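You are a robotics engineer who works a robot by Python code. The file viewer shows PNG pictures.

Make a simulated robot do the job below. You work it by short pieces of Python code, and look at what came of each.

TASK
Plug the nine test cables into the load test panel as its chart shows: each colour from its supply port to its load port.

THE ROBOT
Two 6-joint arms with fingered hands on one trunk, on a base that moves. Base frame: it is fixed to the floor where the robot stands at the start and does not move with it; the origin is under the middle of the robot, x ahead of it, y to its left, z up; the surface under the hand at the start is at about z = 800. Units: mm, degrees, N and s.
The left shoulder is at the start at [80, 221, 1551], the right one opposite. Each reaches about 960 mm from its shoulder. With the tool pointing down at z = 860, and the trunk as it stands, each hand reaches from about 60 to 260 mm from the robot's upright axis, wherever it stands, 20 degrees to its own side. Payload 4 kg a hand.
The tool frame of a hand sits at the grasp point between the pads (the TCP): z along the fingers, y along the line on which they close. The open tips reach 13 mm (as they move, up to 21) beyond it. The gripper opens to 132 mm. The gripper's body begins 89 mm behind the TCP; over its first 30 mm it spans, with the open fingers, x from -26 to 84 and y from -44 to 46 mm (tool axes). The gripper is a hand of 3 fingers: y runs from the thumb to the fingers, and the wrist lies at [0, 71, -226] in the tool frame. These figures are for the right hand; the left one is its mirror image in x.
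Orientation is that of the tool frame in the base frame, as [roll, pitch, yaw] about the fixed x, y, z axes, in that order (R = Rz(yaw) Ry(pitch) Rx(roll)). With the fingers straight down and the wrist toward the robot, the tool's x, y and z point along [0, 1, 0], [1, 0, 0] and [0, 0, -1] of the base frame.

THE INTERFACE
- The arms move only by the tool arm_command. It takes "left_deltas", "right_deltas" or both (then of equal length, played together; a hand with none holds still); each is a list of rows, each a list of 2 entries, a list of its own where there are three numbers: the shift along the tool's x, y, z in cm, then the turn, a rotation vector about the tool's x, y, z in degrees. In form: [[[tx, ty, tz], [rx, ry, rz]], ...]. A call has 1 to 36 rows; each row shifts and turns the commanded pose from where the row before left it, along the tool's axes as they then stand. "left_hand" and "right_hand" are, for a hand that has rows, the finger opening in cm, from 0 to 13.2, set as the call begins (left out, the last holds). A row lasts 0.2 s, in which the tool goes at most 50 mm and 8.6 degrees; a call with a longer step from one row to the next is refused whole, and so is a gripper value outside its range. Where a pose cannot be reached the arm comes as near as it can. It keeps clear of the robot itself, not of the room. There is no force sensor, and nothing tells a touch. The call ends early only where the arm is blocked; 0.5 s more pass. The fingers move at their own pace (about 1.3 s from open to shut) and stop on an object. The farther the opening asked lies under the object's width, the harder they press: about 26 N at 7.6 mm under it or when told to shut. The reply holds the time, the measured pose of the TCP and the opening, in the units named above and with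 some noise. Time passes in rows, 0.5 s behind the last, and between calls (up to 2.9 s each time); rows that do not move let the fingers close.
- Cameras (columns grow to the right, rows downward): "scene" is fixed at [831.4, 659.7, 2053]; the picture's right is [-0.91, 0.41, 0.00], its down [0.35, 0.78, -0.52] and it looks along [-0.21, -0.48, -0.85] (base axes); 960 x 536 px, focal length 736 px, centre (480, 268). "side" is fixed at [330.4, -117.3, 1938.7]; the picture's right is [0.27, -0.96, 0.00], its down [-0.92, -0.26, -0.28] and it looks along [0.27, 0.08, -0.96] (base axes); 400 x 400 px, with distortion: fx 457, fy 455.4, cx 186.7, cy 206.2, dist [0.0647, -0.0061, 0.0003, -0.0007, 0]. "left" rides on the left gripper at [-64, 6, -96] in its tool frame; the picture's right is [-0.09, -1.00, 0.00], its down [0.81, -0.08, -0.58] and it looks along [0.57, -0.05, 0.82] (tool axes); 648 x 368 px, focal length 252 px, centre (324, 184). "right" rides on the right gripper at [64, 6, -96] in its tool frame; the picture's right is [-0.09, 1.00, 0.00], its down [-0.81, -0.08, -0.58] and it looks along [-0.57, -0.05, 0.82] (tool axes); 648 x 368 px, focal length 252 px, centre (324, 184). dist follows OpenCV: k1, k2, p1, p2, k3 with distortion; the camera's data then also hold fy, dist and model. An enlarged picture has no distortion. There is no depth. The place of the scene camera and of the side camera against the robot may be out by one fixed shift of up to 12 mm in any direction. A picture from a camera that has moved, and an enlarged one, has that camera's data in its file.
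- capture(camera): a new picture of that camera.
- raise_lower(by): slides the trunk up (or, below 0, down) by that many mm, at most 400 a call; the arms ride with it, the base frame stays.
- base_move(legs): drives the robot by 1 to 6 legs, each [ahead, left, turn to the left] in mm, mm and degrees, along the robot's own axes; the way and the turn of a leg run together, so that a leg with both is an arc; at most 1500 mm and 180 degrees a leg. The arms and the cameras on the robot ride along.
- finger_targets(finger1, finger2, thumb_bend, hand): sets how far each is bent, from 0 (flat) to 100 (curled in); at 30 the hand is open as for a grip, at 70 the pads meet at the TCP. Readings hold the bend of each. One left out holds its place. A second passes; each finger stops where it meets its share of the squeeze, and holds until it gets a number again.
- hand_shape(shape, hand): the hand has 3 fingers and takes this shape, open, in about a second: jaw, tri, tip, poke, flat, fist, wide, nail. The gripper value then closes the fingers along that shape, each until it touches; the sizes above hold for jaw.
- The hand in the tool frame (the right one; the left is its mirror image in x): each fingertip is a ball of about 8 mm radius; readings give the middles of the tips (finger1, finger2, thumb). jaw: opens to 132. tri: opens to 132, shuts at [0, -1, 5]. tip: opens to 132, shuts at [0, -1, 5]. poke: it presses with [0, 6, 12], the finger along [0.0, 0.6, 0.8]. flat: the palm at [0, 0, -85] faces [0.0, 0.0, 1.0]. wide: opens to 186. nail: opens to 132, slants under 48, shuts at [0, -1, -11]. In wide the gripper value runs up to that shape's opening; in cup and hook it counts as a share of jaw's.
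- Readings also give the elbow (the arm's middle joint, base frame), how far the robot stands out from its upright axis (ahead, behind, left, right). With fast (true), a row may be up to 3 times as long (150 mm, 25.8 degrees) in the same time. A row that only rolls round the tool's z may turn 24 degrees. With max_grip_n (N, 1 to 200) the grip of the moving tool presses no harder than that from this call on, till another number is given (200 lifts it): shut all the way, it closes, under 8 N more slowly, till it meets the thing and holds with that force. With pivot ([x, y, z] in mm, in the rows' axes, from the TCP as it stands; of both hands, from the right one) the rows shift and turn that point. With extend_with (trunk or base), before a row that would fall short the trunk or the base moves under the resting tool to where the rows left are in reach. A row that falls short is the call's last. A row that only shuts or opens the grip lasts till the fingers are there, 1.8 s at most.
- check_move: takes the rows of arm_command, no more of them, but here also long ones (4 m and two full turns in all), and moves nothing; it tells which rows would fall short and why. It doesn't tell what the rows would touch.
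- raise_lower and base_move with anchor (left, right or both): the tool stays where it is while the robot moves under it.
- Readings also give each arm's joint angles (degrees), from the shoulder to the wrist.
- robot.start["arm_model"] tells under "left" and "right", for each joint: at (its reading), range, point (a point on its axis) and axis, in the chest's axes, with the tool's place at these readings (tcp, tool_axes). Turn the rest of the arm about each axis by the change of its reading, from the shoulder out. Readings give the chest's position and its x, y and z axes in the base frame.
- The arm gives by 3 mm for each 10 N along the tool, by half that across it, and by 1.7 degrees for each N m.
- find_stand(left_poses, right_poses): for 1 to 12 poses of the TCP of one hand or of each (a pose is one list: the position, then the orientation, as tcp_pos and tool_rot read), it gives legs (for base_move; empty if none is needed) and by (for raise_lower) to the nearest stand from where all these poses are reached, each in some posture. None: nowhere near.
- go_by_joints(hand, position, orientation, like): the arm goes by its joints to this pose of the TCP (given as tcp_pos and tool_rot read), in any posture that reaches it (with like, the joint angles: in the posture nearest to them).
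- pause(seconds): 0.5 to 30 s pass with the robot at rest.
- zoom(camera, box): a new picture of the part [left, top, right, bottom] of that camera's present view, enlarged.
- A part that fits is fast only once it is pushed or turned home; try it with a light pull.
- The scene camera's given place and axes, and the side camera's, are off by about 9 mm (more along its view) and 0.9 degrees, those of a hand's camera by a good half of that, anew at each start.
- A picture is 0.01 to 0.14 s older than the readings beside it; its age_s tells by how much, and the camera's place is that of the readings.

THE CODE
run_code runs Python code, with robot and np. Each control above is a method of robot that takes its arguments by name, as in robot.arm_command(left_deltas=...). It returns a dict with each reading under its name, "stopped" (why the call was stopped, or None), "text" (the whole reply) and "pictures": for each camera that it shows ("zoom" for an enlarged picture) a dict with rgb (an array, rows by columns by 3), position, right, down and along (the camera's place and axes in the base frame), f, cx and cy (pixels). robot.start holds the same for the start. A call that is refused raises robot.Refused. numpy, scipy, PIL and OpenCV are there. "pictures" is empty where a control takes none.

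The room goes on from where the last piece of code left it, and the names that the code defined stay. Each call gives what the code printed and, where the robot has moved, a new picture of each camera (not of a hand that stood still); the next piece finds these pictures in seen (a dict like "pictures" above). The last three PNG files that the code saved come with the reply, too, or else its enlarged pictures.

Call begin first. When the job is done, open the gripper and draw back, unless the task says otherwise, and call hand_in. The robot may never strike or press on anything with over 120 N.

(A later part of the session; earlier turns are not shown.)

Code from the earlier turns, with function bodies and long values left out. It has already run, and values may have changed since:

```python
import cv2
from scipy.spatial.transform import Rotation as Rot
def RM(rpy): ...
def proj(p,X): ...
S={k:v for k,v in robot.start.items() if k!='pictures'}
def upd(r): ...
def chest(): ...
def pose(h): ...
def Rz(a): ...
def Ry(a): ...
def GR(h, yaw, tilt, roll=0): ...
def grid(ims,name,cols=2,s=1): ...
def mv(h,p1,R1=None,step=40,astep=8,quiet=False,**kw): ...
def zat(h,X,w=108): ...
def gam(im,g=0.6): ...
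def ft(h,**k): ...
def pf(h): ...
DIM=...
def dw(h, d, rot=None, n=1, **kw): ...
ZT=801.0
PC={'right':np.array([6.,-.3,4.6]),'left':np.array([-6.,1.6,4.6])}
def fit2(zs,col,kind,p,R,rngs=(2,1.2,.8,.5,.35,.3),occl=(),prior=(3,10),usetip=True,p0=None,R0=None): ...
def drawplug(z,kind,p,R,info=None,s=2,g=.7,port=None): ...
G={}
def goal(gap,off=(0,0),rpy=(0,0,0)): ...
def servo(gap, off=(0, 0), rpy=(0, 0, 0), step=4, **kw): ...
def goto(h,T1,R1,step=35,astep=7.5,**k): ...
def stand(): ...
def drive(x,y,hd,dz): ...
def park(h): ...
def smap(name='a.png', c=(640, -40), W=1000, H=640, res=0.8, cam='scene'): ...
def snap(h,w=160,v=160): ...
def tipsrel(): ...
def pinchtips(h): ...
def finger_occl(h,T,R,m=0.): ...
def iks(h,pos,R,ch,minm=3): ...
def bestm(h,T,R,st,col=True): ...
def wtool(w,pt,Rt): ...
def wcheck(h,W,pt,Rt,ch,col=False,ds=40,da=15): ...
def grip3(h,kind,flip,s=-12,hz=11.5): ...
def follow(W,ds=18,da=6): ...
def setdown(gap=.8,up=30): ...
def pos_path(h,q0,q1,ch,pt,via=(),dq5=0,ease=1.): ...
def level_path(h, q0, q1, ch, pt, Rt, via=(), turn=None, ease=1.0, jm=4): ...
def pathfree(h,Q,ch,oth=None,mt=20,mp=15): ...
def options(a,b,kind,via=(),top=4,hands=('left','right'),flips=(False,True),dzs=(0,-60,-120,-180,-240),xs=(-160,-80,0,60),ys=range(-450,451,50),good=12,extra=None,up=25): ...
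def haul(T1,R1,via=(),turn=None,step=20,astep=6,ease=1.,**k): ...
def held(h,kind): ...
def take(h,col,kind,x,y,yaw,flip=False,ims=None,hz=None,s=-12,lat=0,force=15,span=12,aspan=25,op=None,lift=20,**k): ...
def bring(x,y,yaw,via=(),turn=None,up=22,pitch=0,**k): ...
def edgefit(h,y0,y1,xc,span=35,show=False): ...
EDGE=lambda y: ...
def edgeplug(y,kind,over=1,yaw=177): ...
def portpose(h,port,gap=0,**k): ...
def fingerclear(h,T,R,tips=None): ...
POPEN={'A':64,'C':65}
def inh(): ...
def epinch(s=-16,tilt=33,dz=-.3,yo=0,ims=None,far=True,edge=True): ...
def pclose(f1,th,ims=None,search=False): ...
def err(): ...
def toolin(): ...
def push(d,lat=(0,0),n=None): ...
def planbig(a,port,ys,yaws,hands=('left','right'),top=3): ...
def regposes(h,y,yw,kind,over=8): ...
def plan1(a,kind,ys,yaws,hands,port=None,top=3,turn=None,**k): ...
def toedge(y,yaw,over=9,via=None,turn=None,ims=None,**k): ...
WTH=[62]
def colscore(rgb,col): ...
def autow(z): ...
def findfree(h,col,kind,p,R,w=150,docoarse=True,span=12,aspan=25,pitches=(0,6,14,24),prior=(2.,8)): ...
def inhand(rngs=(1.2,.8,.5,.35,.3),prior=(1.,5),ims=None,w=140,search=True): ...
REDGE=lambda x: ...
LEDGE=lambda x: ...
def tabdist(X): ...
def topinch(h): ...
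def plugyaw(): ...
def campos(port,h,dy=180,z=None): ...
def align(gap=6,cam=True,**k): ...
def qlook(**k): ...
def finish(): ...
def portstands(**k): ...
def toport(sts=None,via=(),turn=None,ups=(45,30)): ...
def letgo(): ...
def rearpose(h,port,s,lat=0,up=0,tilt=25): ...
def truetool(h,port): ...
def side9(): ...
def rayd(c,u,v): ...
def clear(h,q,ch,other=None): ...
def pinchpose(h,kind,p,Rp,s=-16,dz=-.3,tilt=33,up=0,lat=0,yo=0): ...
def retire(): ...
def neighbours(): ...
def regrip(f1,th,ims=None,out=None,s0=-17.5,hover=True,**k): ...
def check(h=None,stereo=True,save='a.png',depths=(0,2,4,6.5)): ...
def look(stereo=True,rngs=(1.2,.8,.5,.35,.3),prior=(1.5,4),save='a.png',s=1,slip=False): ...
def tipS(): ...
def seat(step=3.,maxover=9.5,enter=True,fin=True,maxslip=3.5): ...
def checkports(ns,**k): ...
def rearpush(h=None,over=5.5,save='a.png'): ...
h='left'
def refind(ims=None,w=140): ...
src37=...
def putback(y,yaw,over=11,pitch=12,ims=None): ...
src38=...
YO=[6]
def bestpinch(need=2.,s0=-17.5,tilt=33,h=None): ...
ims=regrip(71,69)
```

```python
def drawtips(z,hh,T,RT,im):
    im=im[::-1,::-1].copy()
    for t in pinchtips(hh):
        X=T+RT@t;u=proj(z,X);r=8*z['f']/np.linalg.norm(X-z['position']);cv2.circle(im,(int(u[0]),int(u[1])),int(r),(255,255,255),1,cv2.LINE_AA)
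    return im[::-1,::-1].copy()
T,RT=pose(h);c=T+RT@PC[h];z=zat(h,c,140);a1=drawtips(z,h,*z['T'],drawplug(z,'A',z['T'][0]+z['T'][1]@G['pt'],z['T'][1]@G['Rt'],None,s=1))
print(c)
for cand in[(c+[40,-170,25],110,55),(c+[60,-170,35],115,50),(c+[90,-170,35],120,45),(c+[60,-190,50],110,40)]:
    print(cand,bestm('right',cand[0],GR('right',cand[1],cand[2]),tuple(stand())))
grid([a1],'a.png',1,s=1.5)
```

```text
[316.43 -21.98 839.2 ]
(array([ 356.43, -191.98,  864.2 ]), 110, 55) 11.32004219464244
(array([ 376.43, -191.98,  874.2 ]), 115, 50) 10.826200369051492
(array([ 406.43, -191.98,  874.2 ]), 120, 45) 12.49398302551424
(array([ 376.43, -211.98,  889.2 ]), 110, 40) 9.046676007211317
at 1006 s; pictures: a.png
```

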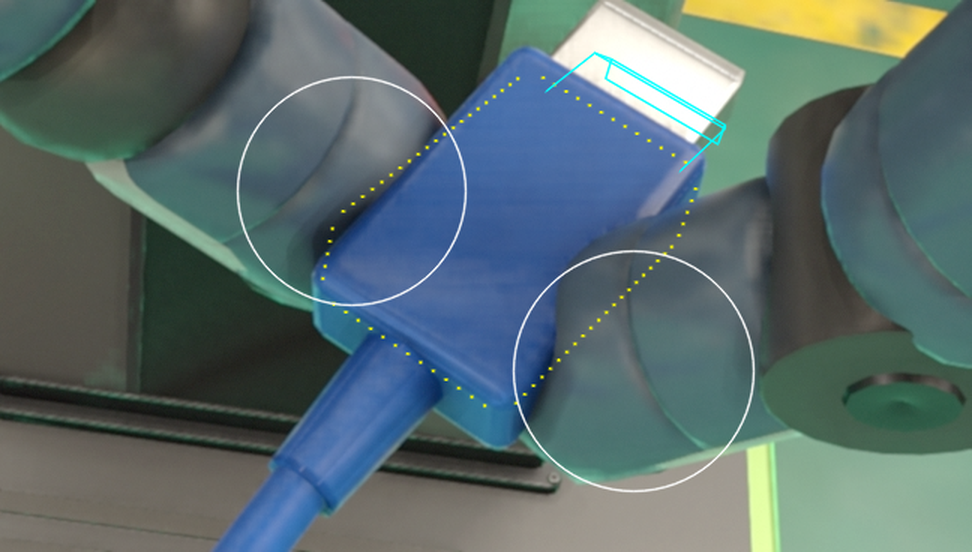

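```python
goto('right',c+[30,-150,30],GR('right',105,58))
zr=zat('right',c,60);T,RT=pose(h);zl=zat(h,c,140)
grid([drawtips(zr,h,T,RT,gam(zr['rgb'],.7)[::-1,::-1]),drawtips(zl,h,*zl['T'],gam(zl['rgb'],.7)[::-1,::-1])],'a.png',1,s=1.5);pf(h)
```

```text
[69.0, 100.0, 69.0] [[-12.0, 10.1, 4.8], [11.9, -21.5, -44.2], [-0.3, -10.3, 4.4]] 8.7 fingers
at 1019 s; pictures: scene, right, side, a.png
```

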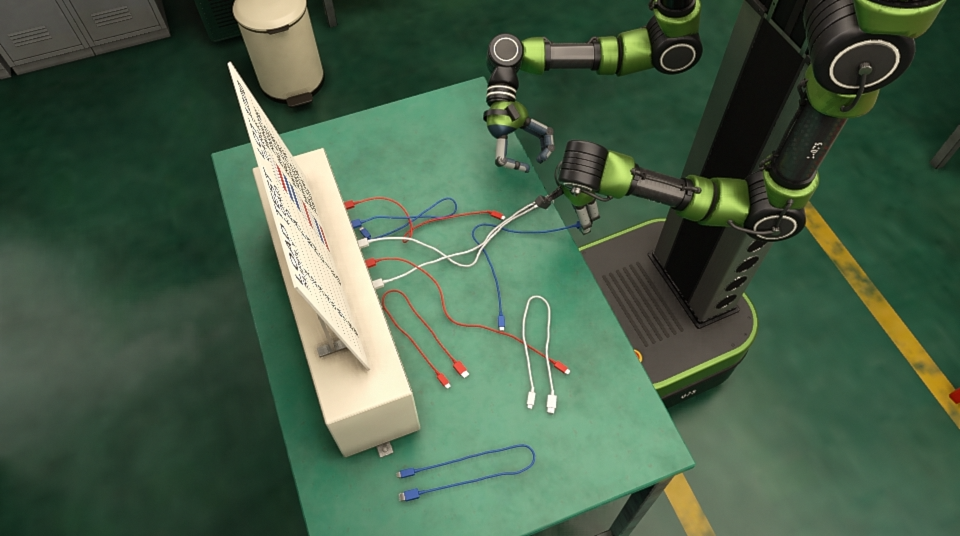

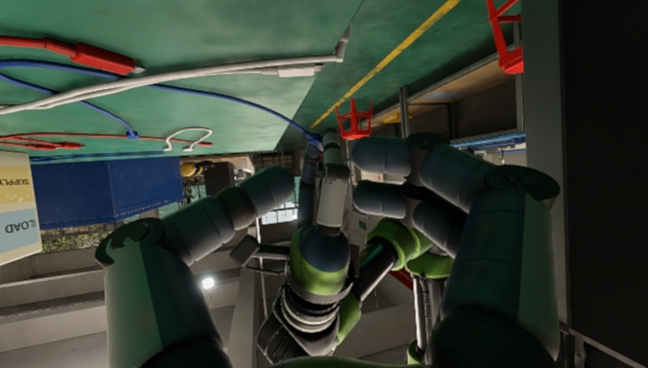

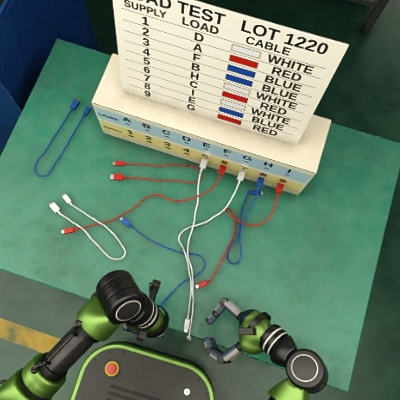

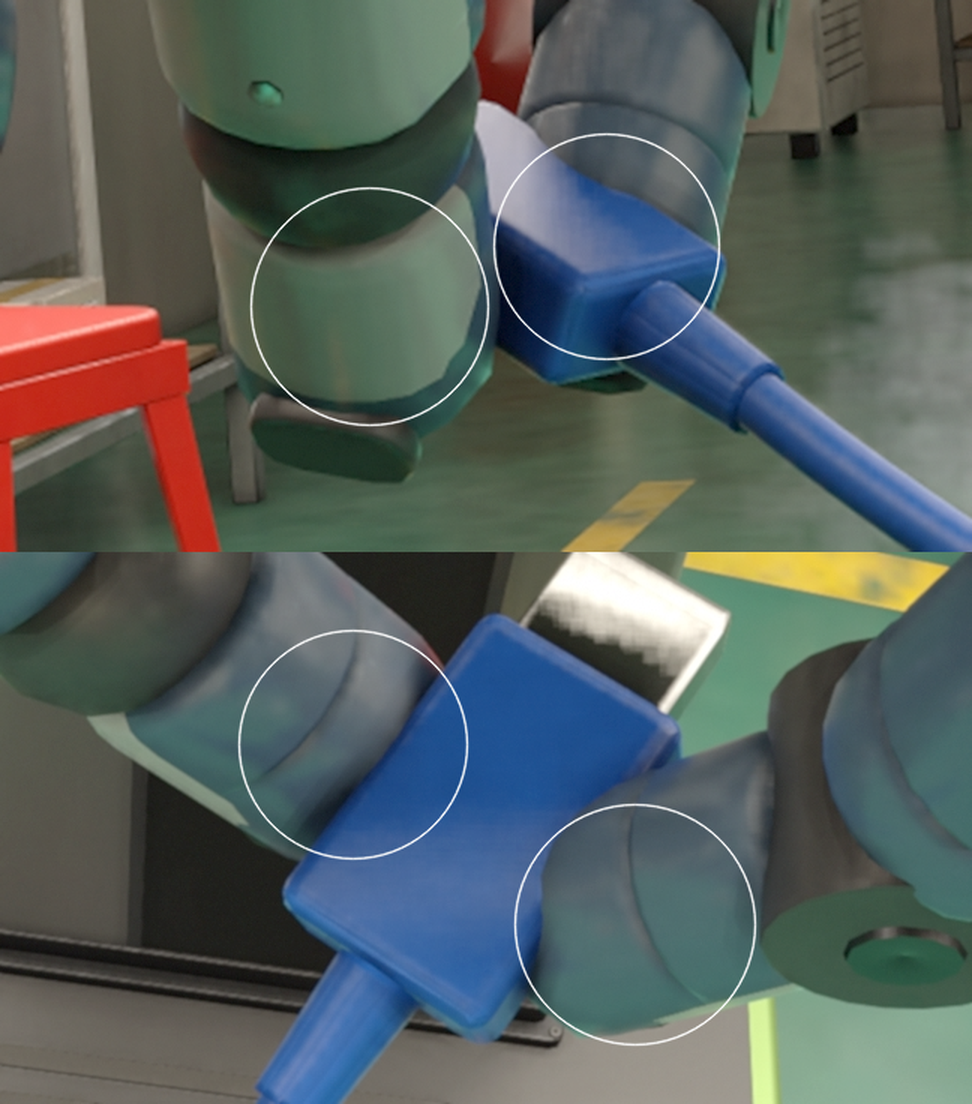

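```python
dw('right',[20,-40,60],n=3);park('right')
Rt=G['Rt'];a_,b_=pinchtips(h);c_=(a_+b_)/2;m=Rt.T@(c_-G['pt']);G['Rt']=Rt@Ry(-22);G['pt']=c_-G['Rt']@m;refind()
ims=putback(-25,162,over=12,pitch=5)
s,yo,c=bestpinch();epinch(s=s,yo=yo,dz=-1.2,ims=ims)
for b in(65,66,67,68,69,70):
    ft(h,finger1=b,thumb_bend=b);upd(robot.pause(seconds=1));print(b,end=' ');pf(h)
    if b in(67,68,70): ims.append(snap(h,150,150))
grid(ims[1:],'a.png',2)
```

```text
fit 48 33 0.057 shift in hand [-2.4   1.64 -2.52] [7.25 9.19 6.51] hand tilt 8
 tips in plug frame [-16.55 -12.6    1.67] [-13.7   10.58  -1.14] [69.0, 100.0, 69.0]
 clearance [ 8.24 15.95]
 plug [302.05 -19.24 791.12] [ -0.79  18.73 158.49] 137 123 0.045 rear: beyond edge 12.8, above table -2.2
 best pinch (-17.5, -6, 2.1)
 plug [300.76 -19.18 790.13] [ -1.55  19.13 158.2 ] 98 88 0.023 rear: beyond edge 14.2, above table -3.0
 finger clearance [ 2.99 15.28]
 plug [300.55 -20.17 790.29] [ -1.43  19.18 158.06] 102 85 0.039 rear: beyond edge 14.4, above table -2.8
 err [-0.14 -0.02 -0.25]
 tips in plug frame [-17.59 -20.36  -0.33] [-16.32  20.08  -1.72] [63.0, 100.0, 65.0]
65 [65.0, 100.0, 66.0] [[-12.4, 17.4, 4.9], [11.9, -21.5, -44.2], [-0.6, -17.2, 5.7]] 20.3 fingers
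66 [66.0, 100.0, 66.0] [[-11.6, 15.2, 5.0], [11.9, -21.5, -44.2], [-0.2, -16.5, 2.8]] 18.3 fingers
67 [67.0, 100.0, 67.0] [[-11.8, 12.7, 4.9], [11.9, -21.5, -44.2], [0.4, -14.1, 3.7]] 14.4 fingers
68 [66.0, 100.0, 69.0] [[-13.0, 13.7, 5.9], [11.9, -21.5, -44.2], [0.3, -12.6, 3.9]] 13.5 fingers
69 [66.0, 100.0, 67.0] [[-12.3, 13.2, 6.3], [11.9, -21.5, -44.2], [0.2, -11.4, 2.8]] 12.4 fingers
70 [66.0, 100.0, 70.0] [[-12.3, 13.7, 7.1], [12.2, -21.1, -43.7], [-0.1, -10.7, 7.0]] 12.4 fingers
at 1057 s; pictures: scene, right, left, side, a.png
```

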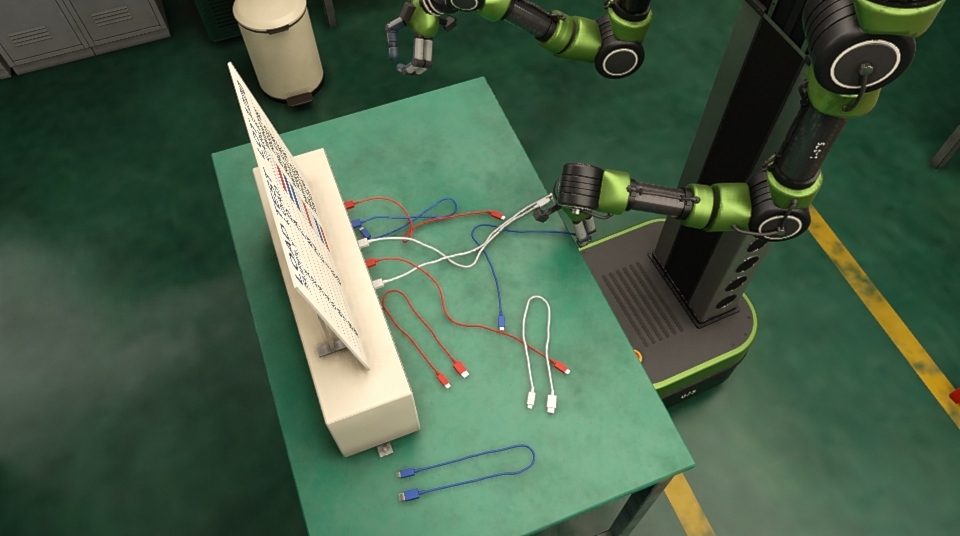

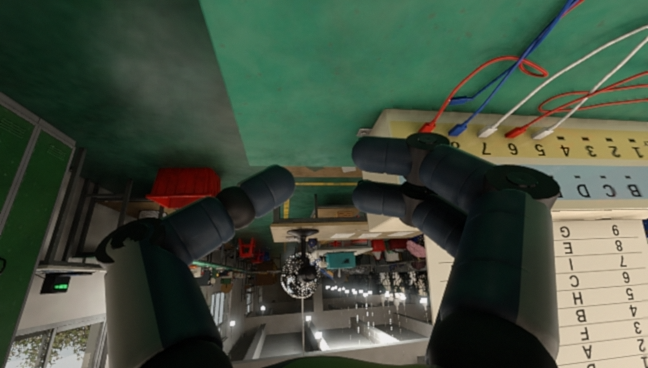

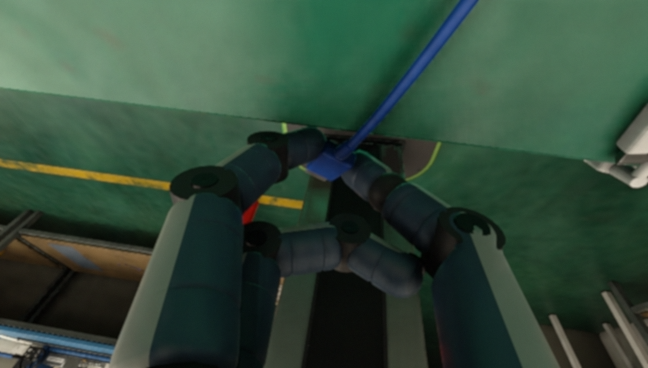

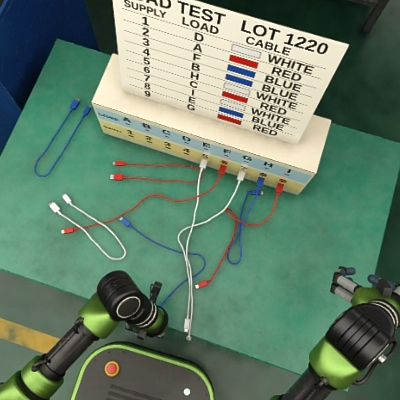

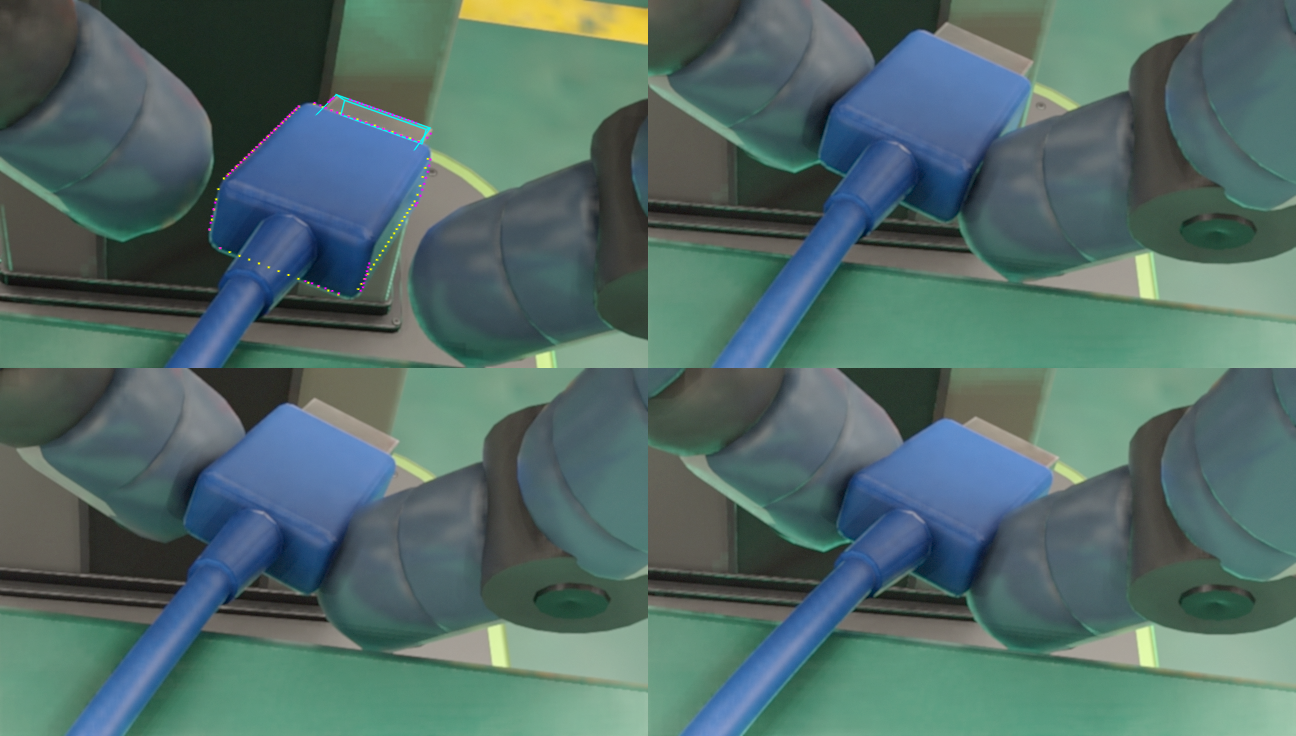

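```python
ims=[]
a_,b_=pinchtips(h);m=G['Rt'].T@((a_+b_)/2-G['pt']);G['pt']=G['pt']+G['Rt']@[0,m[1],0]
refind(ims)
dw(h,[-3,0,14],n=3);dw(h,[3,0,30],n=3);refind(ims);pf(h)
upd(robot.pause(seconds=3));refind(ims);pf(h)
grid(ims,'a.png',2)
```

```text
fit 72 61 0.042 shift in hand [ 1.53 -0.02 -1.82] [ 4.82  2.58 -4.87] hand tilt 36
 tips in plug frame [-18.   -15.16  -1.54] [-16.22  12.06  -1.79] [66.0, 100.0, 70.0]
 fit 72 61 0.029 shift in hand [-2.55 -0.84  1.53] [-0.51 -1.76 -1.44] hand tilt 34
 tips in plug frame [-15.18 -14.68  -2.73] [-14.09  12.58  -2.78] [66.0, 100.0, 70.0]
[66.0, 100.0, 70.0] [[-12.3, 13.7, 7.1], [12.2, -21.1, -43.7], [-0.1, -10.7, 7.0]] 12.3 fingers
 fit 72 64 0.04 shift in hand [ 0.27  0.11 -0.12] [0.1  0.1  0.31] hand tilt 34
 tips in plug frame [-15.52 -14.71  -2.61] [-14.29  12.54  -2.71] [66.0, 100.0, 70.0]
[66.0, 100.0, 70.0] [[-12.3, 13.7, 7.1], [12.2, -21.1, -43.7], [-0.1, -10.7, 7.0]] 12.3 fingers
at 1062 s; pictures: scene, left, side, a.png
```

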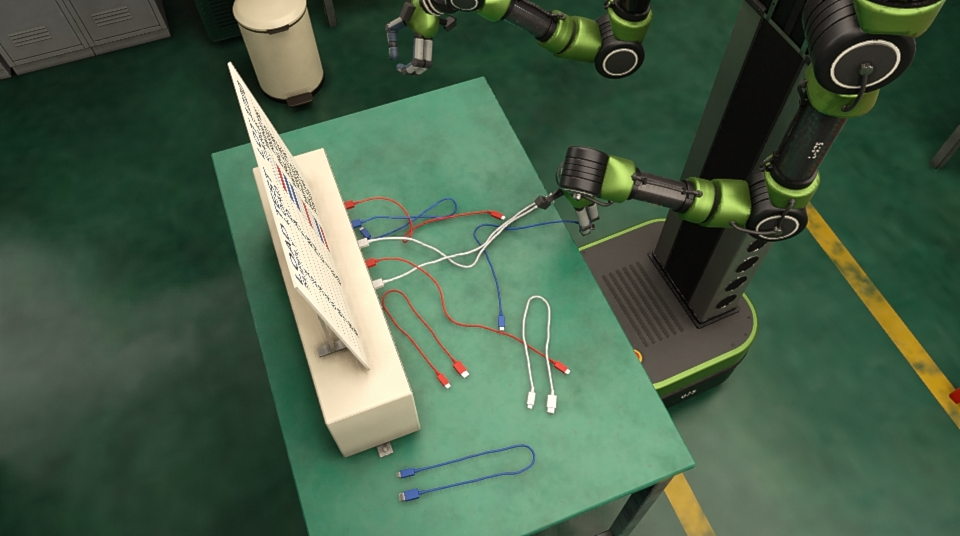

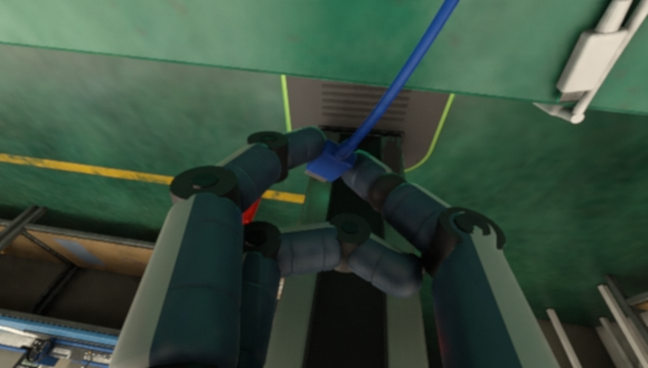

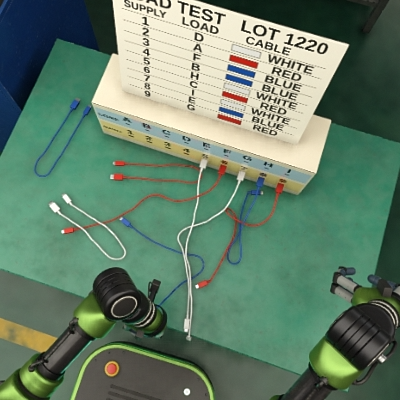

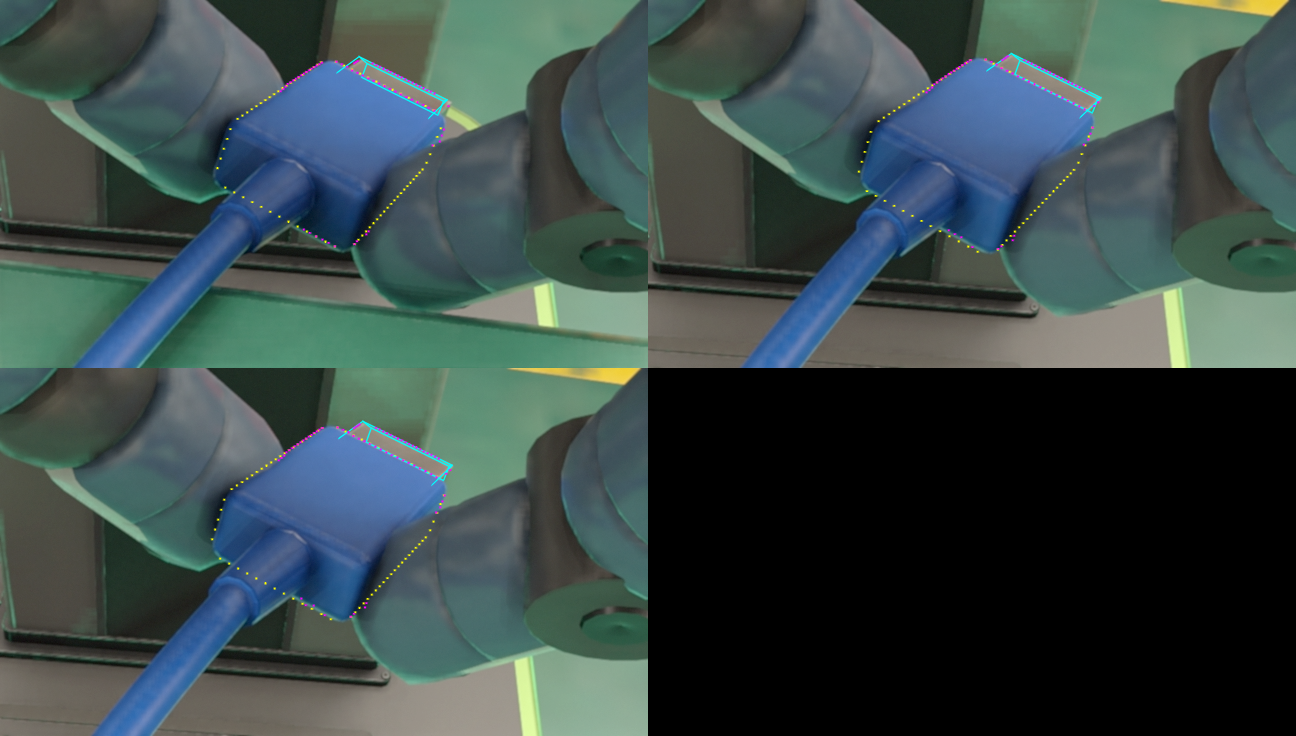

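```python
src39=r'''
def slowclose(top=70,start=None,ims=None):
    h,kind=G['h'],G['kind'];W=DIM[kind]['W'];b0=start or POPEN[kind]+2;log=[]
    for b in range(b0,top+1):
        ft(h,finger1=b,thumb_bend=b);upd(robot.pause(seconds=.5));log.append(S[h+'_grip_width'])
        if log[-1]<W-5.5: break
    print(' gaps',log,end=' ');pf(h)
    a,b=pinchtips(h);m=G['Rt'].T@((a+b)/2-G['pt']);G['pt']=G['pt']+G['Rt']@[0,m[1],0];refind(ims);return log[-1]>W-5.5
def regrip(top=70,ims=None,out=None,s0=-17.5,hover=True,dz=-.8,tries=3,**k):
    h=G['h'];ims=[] if ims is None else ims
    if hover:
        topinch(h);s,yo,c=bestpinch(s0=s0,need=3);T,R=pinchpose(h,G['kind'],G['p'],G['R'],s=s,yo=yo);goto(h,T+[-2,0,18],R,mt=15)
    im=findfree(h,G['col'],G['kind'],G['p'],G['R'],docoarse=False,w=140)
    if G['inf']['inl']<50: grid([im],'a.png',1);raise RuntimeError('poor fit')
    s,yo,c=bestpinch(s0=s0);print(' pinch at',s,yo,c)
    epinch(s=s,yo=yo,ims=ims,far=False,dz=dz,**k)
    if not slowclose(top,ims=ims): grid(ims,'b.png',2);raise RuntimeError('pads sank in')
    out=np.array([-1,0,0.]) if out is None else np.array(out,float)
    dw(h,out*3+[0,0,14],n=3);dw(h,-out*3+[0,0,30],n=3);refind(ims);pf(h)
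    if G['inf']['inl']<30: grid(ims,'b.png',2);raise RuntimeError('grip unclear')
    return ims
def refind(ims=None,w=140):
    best=None;G0=dict(G);a,b=pinchtips(G['h']);c=(a+b)/2;T,RT=pose(G['h']);z=zat(G['h'],T+RT@c,w);T,RT=z['T']
    if T[0]<450 or abs(T[1])>440: autow(z)
    for e in [None]+[(dr,dp,dy) for dr,dp,dy in((0,0,0),(0,-8,0),(0,8,0),(0,0,7),(0,0,-7),(10,0,0),(-10,0,0),(10,0,-7),(-10,0,7),(0,-16,0))]:
        if e is None: C=(G0['pt'],G0['Rt'])
        else: Rt=G0['Rt']@RM(e);m=G0['Rt'].T@(c-G0['pt']);m[1]=0;m[2]=-1;C=(c-Rt@m,Rt)
        r=fit2([z],G['col'],G['kind'],T+RT@C[0],RT@C[1],rngs=(2,1.2,.8,.5,.35,.3),occl=finger_occl(G['h'],T,RT,m=-1.5),prior=(1.5,6))
        if best is None or r[2]['inl']>best[2]['inl']+2: best=r
    p,R,inf=best;WTH[0]=62;pt,Rt=RT.T@(p-T),RT.T@R
    print(' fit',inf['n'],inf['inl'],'turn in hand',np.round(Rot.from_matrix(G['Rt'].T@Rt).as_rotvec(degrees=True),1),'hand tilt %.0f'%np.degrees(np.arcsin(Rt[2,0])),end='')
    G.update(pt=pt,Rt=Rt,p=p,R=R,T=T,RT=RT,inf=inf);print(' tips',np.round(tipS(),1).tolist())
    if ims is not None: ims.append(drawplug(z,G['kind'],p,R,inf,s=1))
'''
open('ins13.py','w').write(src39);exec(src39)
G['port']='4';neighbours()
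toport(via=[(350,10,875),(540,30,885)])
align()
T,R=goal(-9.3);print(clear(h,iks(h,T,R,chest(),0)[0],chest())[:2])
```

```text
thumb line in port frame [[-15.0, 14.0, -3.0], [-25.0, 25.0, 4.0], [-35.0, 35.0, 10.0], [-57.0, 52.0, 30.0]]
 to stand (np.float64(2.0), np.float64(-56.0), np.float64(0.0), np.float64(-170.0))
 fit 60 56 0.042 shift in hand [ 1.16  0.1  -0.91] [-0.09  1.29  0.98] hand tilt 36
 tips in plug frame [-16.89 -14.52  -2.11] [-15.19  12.7   -2.13] [66.0, 100.0, 70.0]
[66.0, 100.0, 70.0] [[-12.3, 13.7, 7.1], [12.2, -21.1, -43.7], [-0.1, -10.7, 7.0]] 12.3 fingers
 fit 131 105 0.054 shift in hand [-1.19 -0.39  0.64] [-0.69  0.28 -0.32] 
 tip rel. port (in,left,up) [-41.04  -0.37   3.6 ] rpy [-0.93  1.63  0.5 ]
 fit 137 116 0.043 shift in hand [ 0.11  0.07 -0.12] [ 0.47 -0.84 -0.61] 
 tip rel. port (in,left,up) [-12.07  -0.52  -0.72] rpy [ 0.21 -0.68 -0.47]
 fit 130 104 0.062 shift in hand [ 0.04 -0.04  0.01] [-0.14 -0.89 -0.92] 
 tip rel. port (in,left,up) [-5.43  0.6   0.83] rpy [-0.02 -1.09 -1.03]
(np.float64(32.440695883839226), np.float64(4.943382638936244))
at 1075 s; pictures: scene, right, left, side, a.png
```

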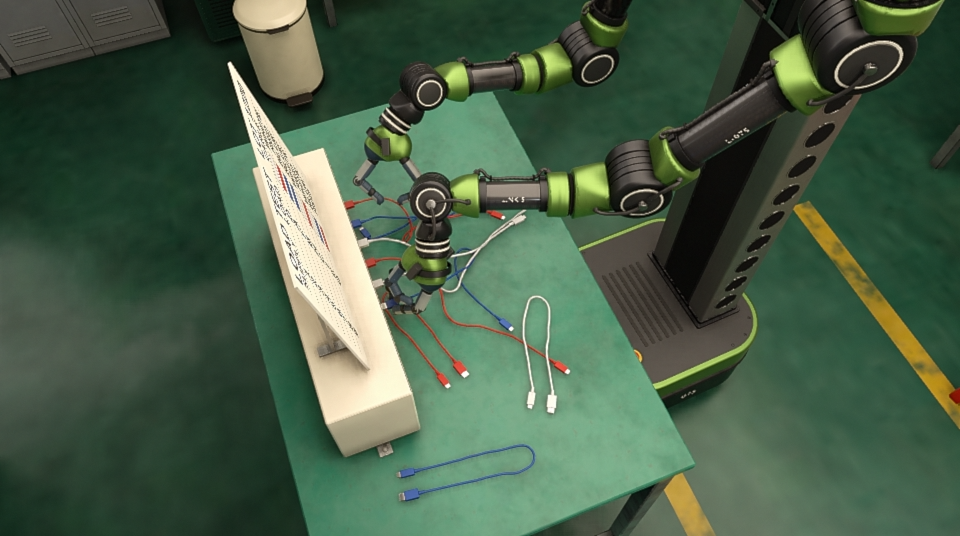

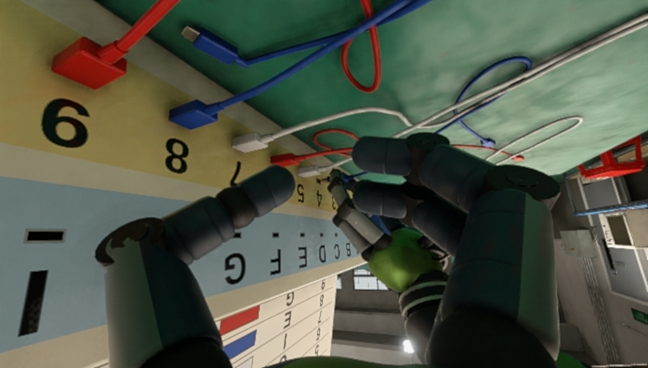

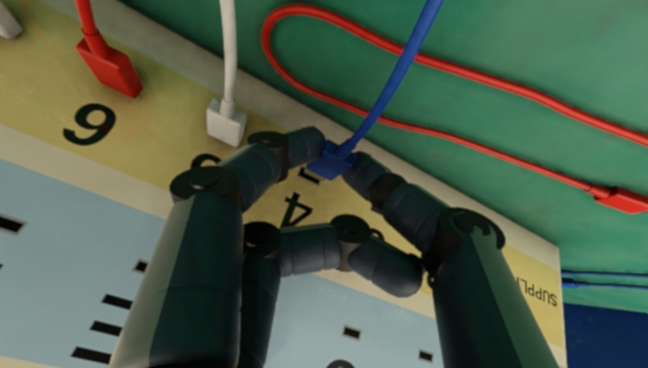

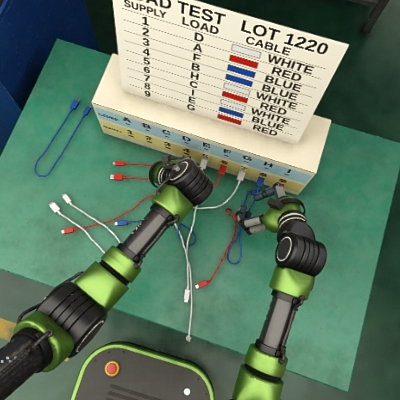

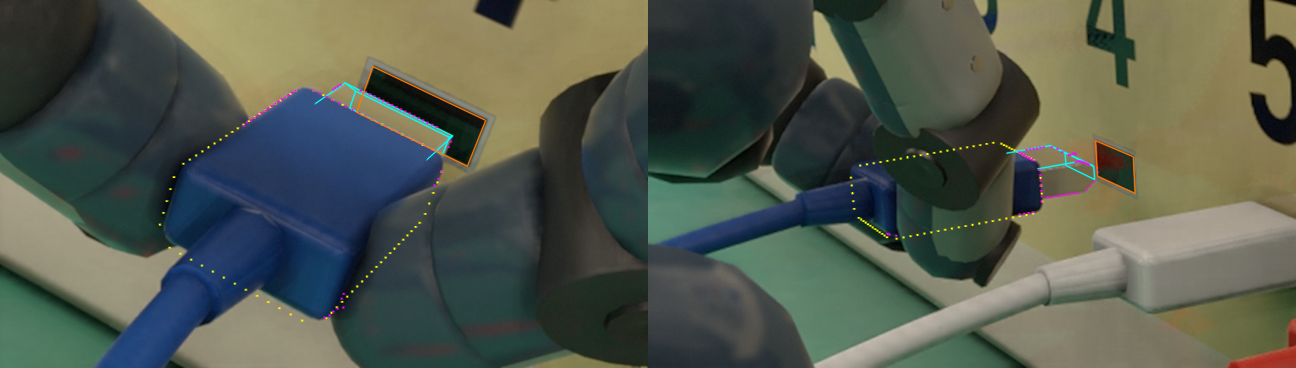

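```python
servo(2.5,step=2);look(save=None)
seat();pf(h)
```

```text
fit 125 110 0.048 shift in hand [ 0.08  0.06 -0.03] [ 0.11 -0.53 -0.02] 
 tip rel. port (in,left,up) [-2.39  0.07 -0.19] rpy [ 0.37 -0.4   0.16]
 mouth [ 0.49 -0.5   0.33] [-0.24 -2.01  0.12]
 cum 3.0 over 1.4 tip [ 1.61 -0.41  0.3 ] rpy [ 0.19 -0.97  0.23] inl 82 pinch s -14.6
 cum 6.0 over 2.7 tip [ 2.71 -0.23 -0.17] rpy [-0.43  0.1   0.57] inl 53 pinch s -14.3
 cum 9.0 over 4.4 tip [ 3.59 -0.17 -0.13] rpy [-0.91  0.26 -0.11] inl 51 pinch s -13.9
 cum 12.0 over 5.5 tip [ 4.6  -0.13 -0.12] rpy [-1.82 -0.67 -0.98] inl 51 pinch s -13.4
 cum 15.0 over 4.2 tip [ 8.51 -0.25  0.19] rpy [-2.32 -1.25 -1.77] inl 45 pinch s -13.0
 cum 17.0 over 5.7 tip [9.04 0.09 0.17] rpy [-2.98 -1.63 -0.98] inl 42 pinch s -13.1
 port 4 free fit 119 114 0.037 tip rel. port (in,left,up) [9.22 0.05 0.15] rpy [-3.3   0.01  0.44]
[62.0, 100.0, 62.0] [[-11.5, 20.9, 4.6], [12.2, -21.1, -43.7], [-0.2, -21.4, 4.0]] 29.6 fingers
at 1086 s; pictures: scene, left, side, a.png
```

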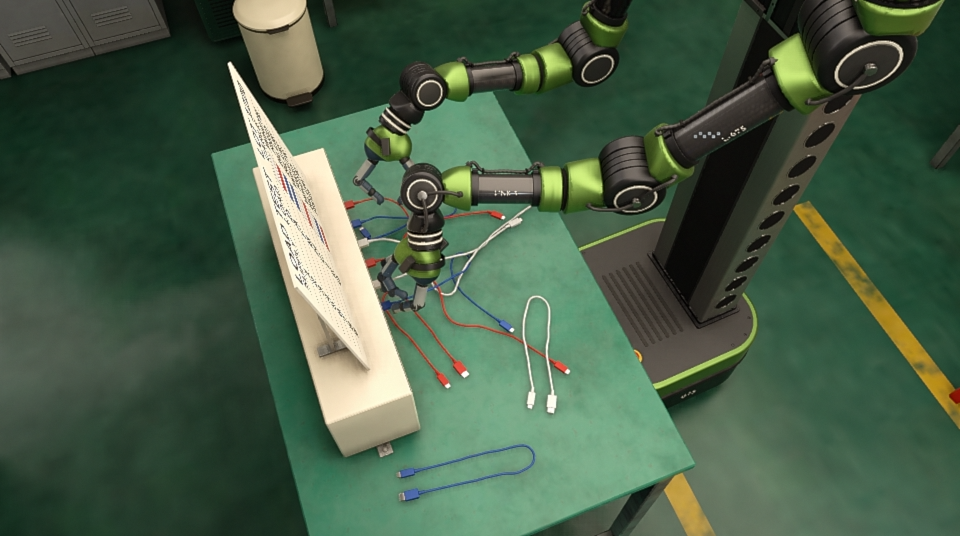

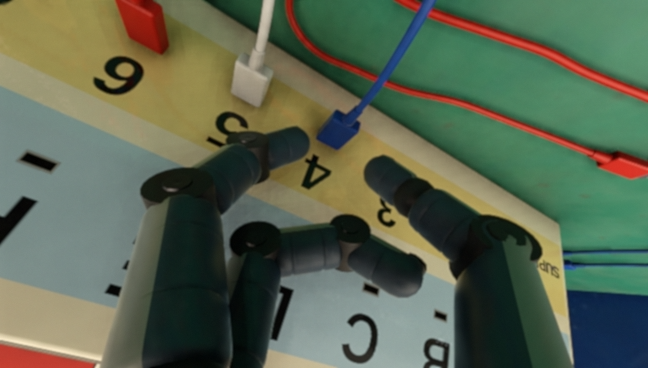

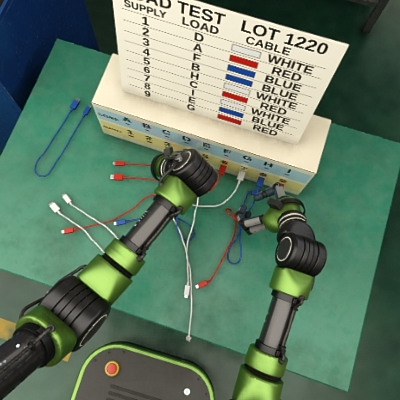

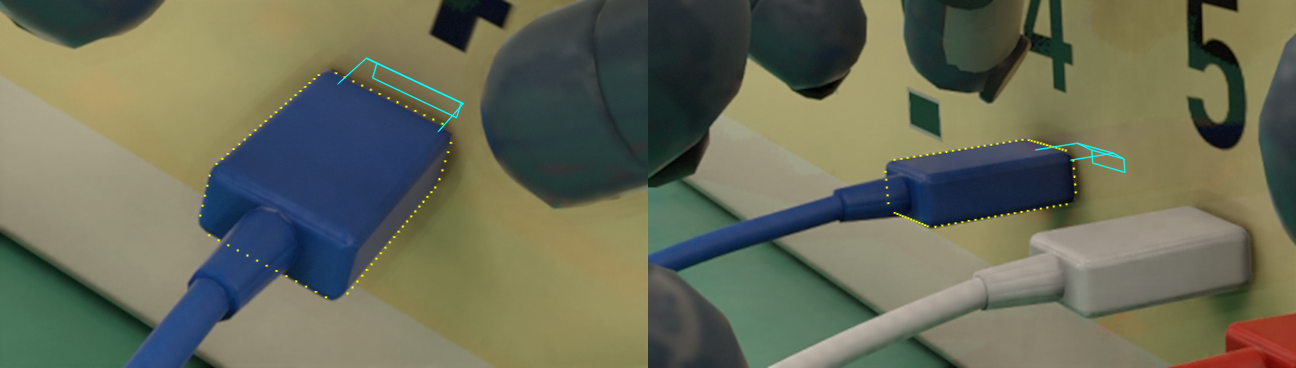

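```python
retire();smap(c=(600,40),W=900,H=640,res=.7)
plan1((656,158,103),'A',(150,220,300),(183,172,160),('right','left'))
plan1((839,315,-12),'A',(300,360),(182,172),('right','left'),turn=180)
plan1((839,315,-12),'A',(300,360),(182,172),('right','left'),turn=-180)
```

```text
150 183 [('left', True, (0, -50, 0, -60), 14, 0), ('left', True, (60, -50, 0, -60), 14, 0), ('right', False, (0, 400, 0, -60), 13, 0)]
220 172 [('left', True, (0, 0, 0, -60), 14, 0), ('left', True, (60, 0, 0, -60), 14, 0), ('right', False, (0, 400, 0, -120), 15, 0)]
300 160 [('right', False, (0, 400, 0, -180), 12, 0), ('right', False, (0, 400, 0, -120), 15, 0), ('left', True, (60, 100, 0, -60), 11, 0)]
300 182 []
360 172 []
300 -178 []
360 -188 []
at 1097 s; pictures: scene, right, left, side, a.png
```

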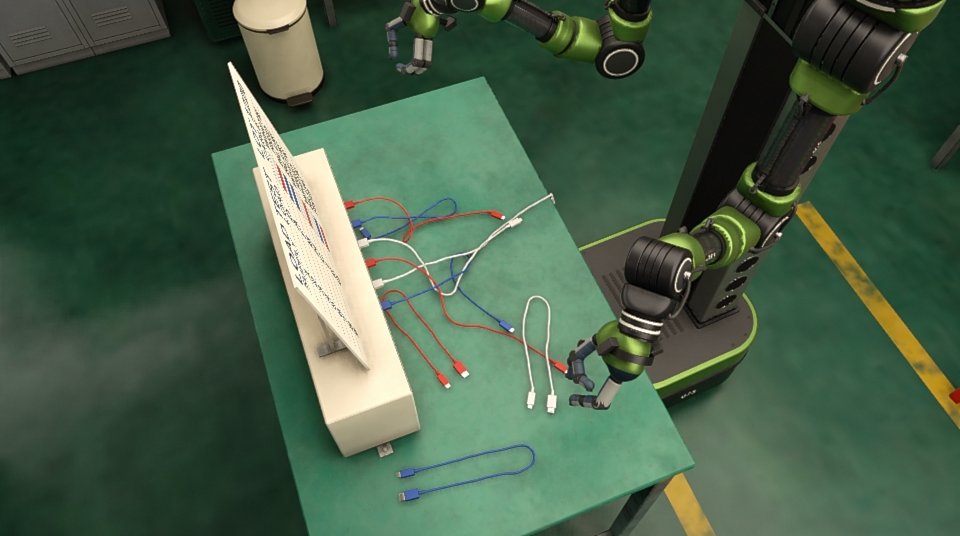

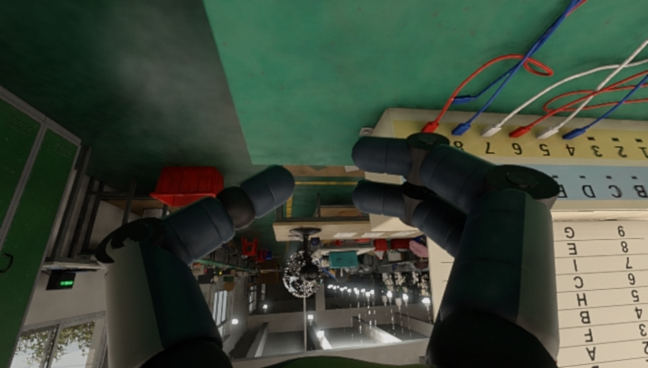

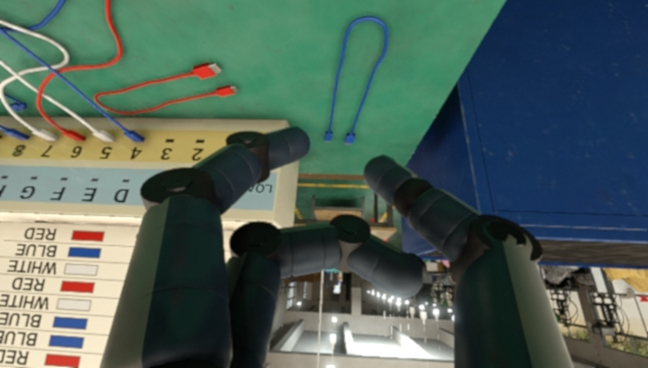

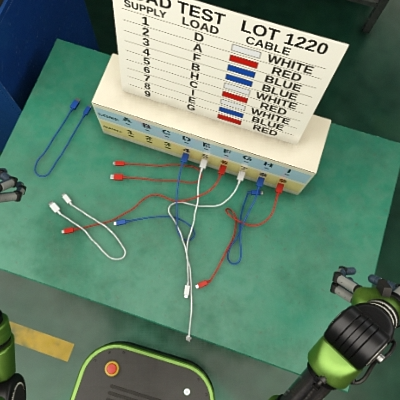

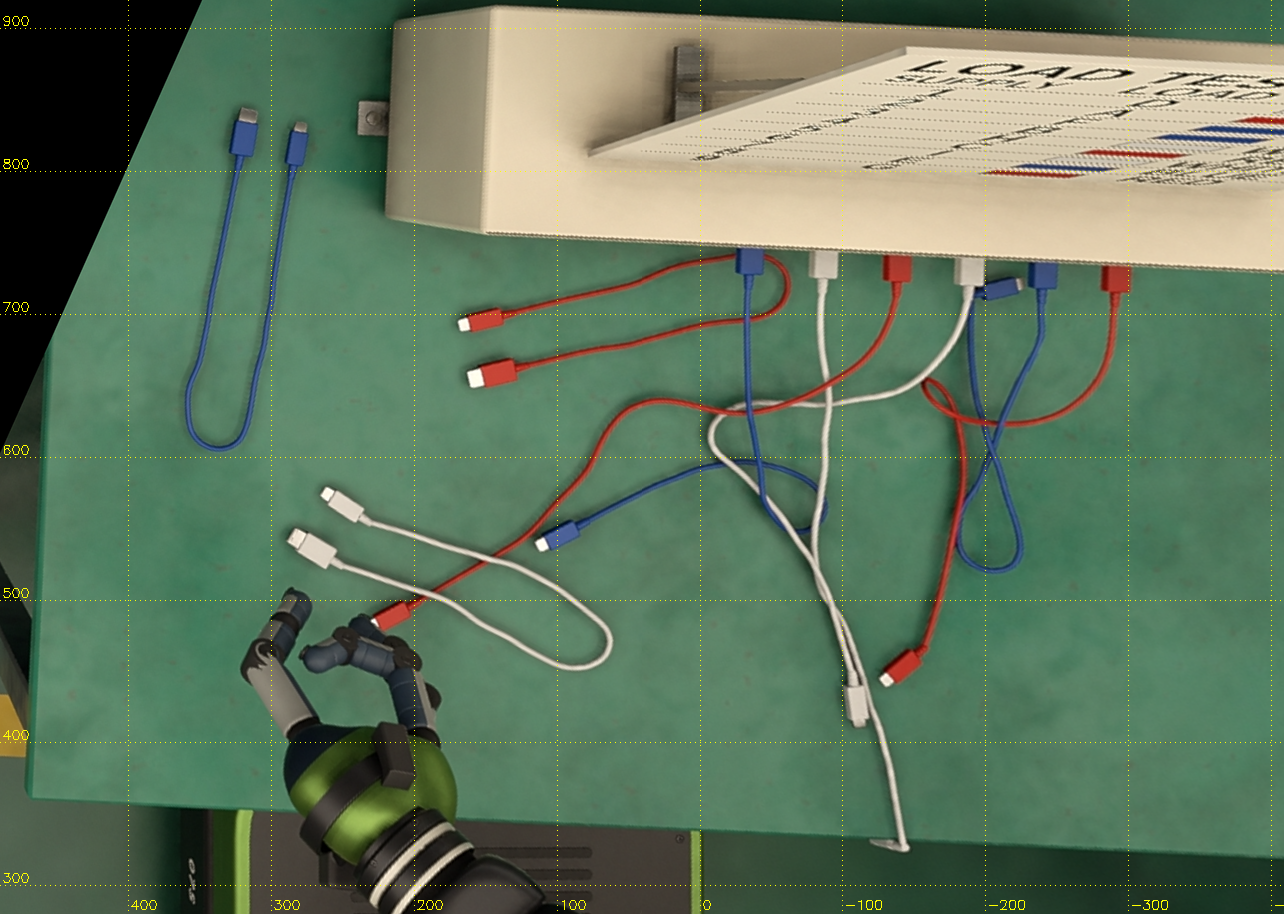

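```python
drive(0,400,0,-60)
ims=take('right','red','A',659,146,103)
toedge(150,183,over=9,via=[(590,185,835),(420,165,830)],ims=ims)
grid(ims,'a.png',2)
```

```text
stand [ -9.7 400.5   0.1 -64.8]
 plug [657.47 159.02 804.98] [ -1.86   3.2  103.07] score 0.93 143 112 0.038 low -0.2
 plug [656.19 158.29 804.86] [  0.5    2.5  103.33] score 0.00 140 88 0.044 low -0.1
 hz 12.5 width 8.1 -> 6.9
 width 6.9
 plug [310.06 154.94 792.73] [  1.12  19.09 174.83] 138 125 0.046 rear: beyond edge 12.7, above table -0.4
 best pinch (-17.5, 6, 5.6)
at 1128 s; pictures: scene, right, left, side, a.png
```

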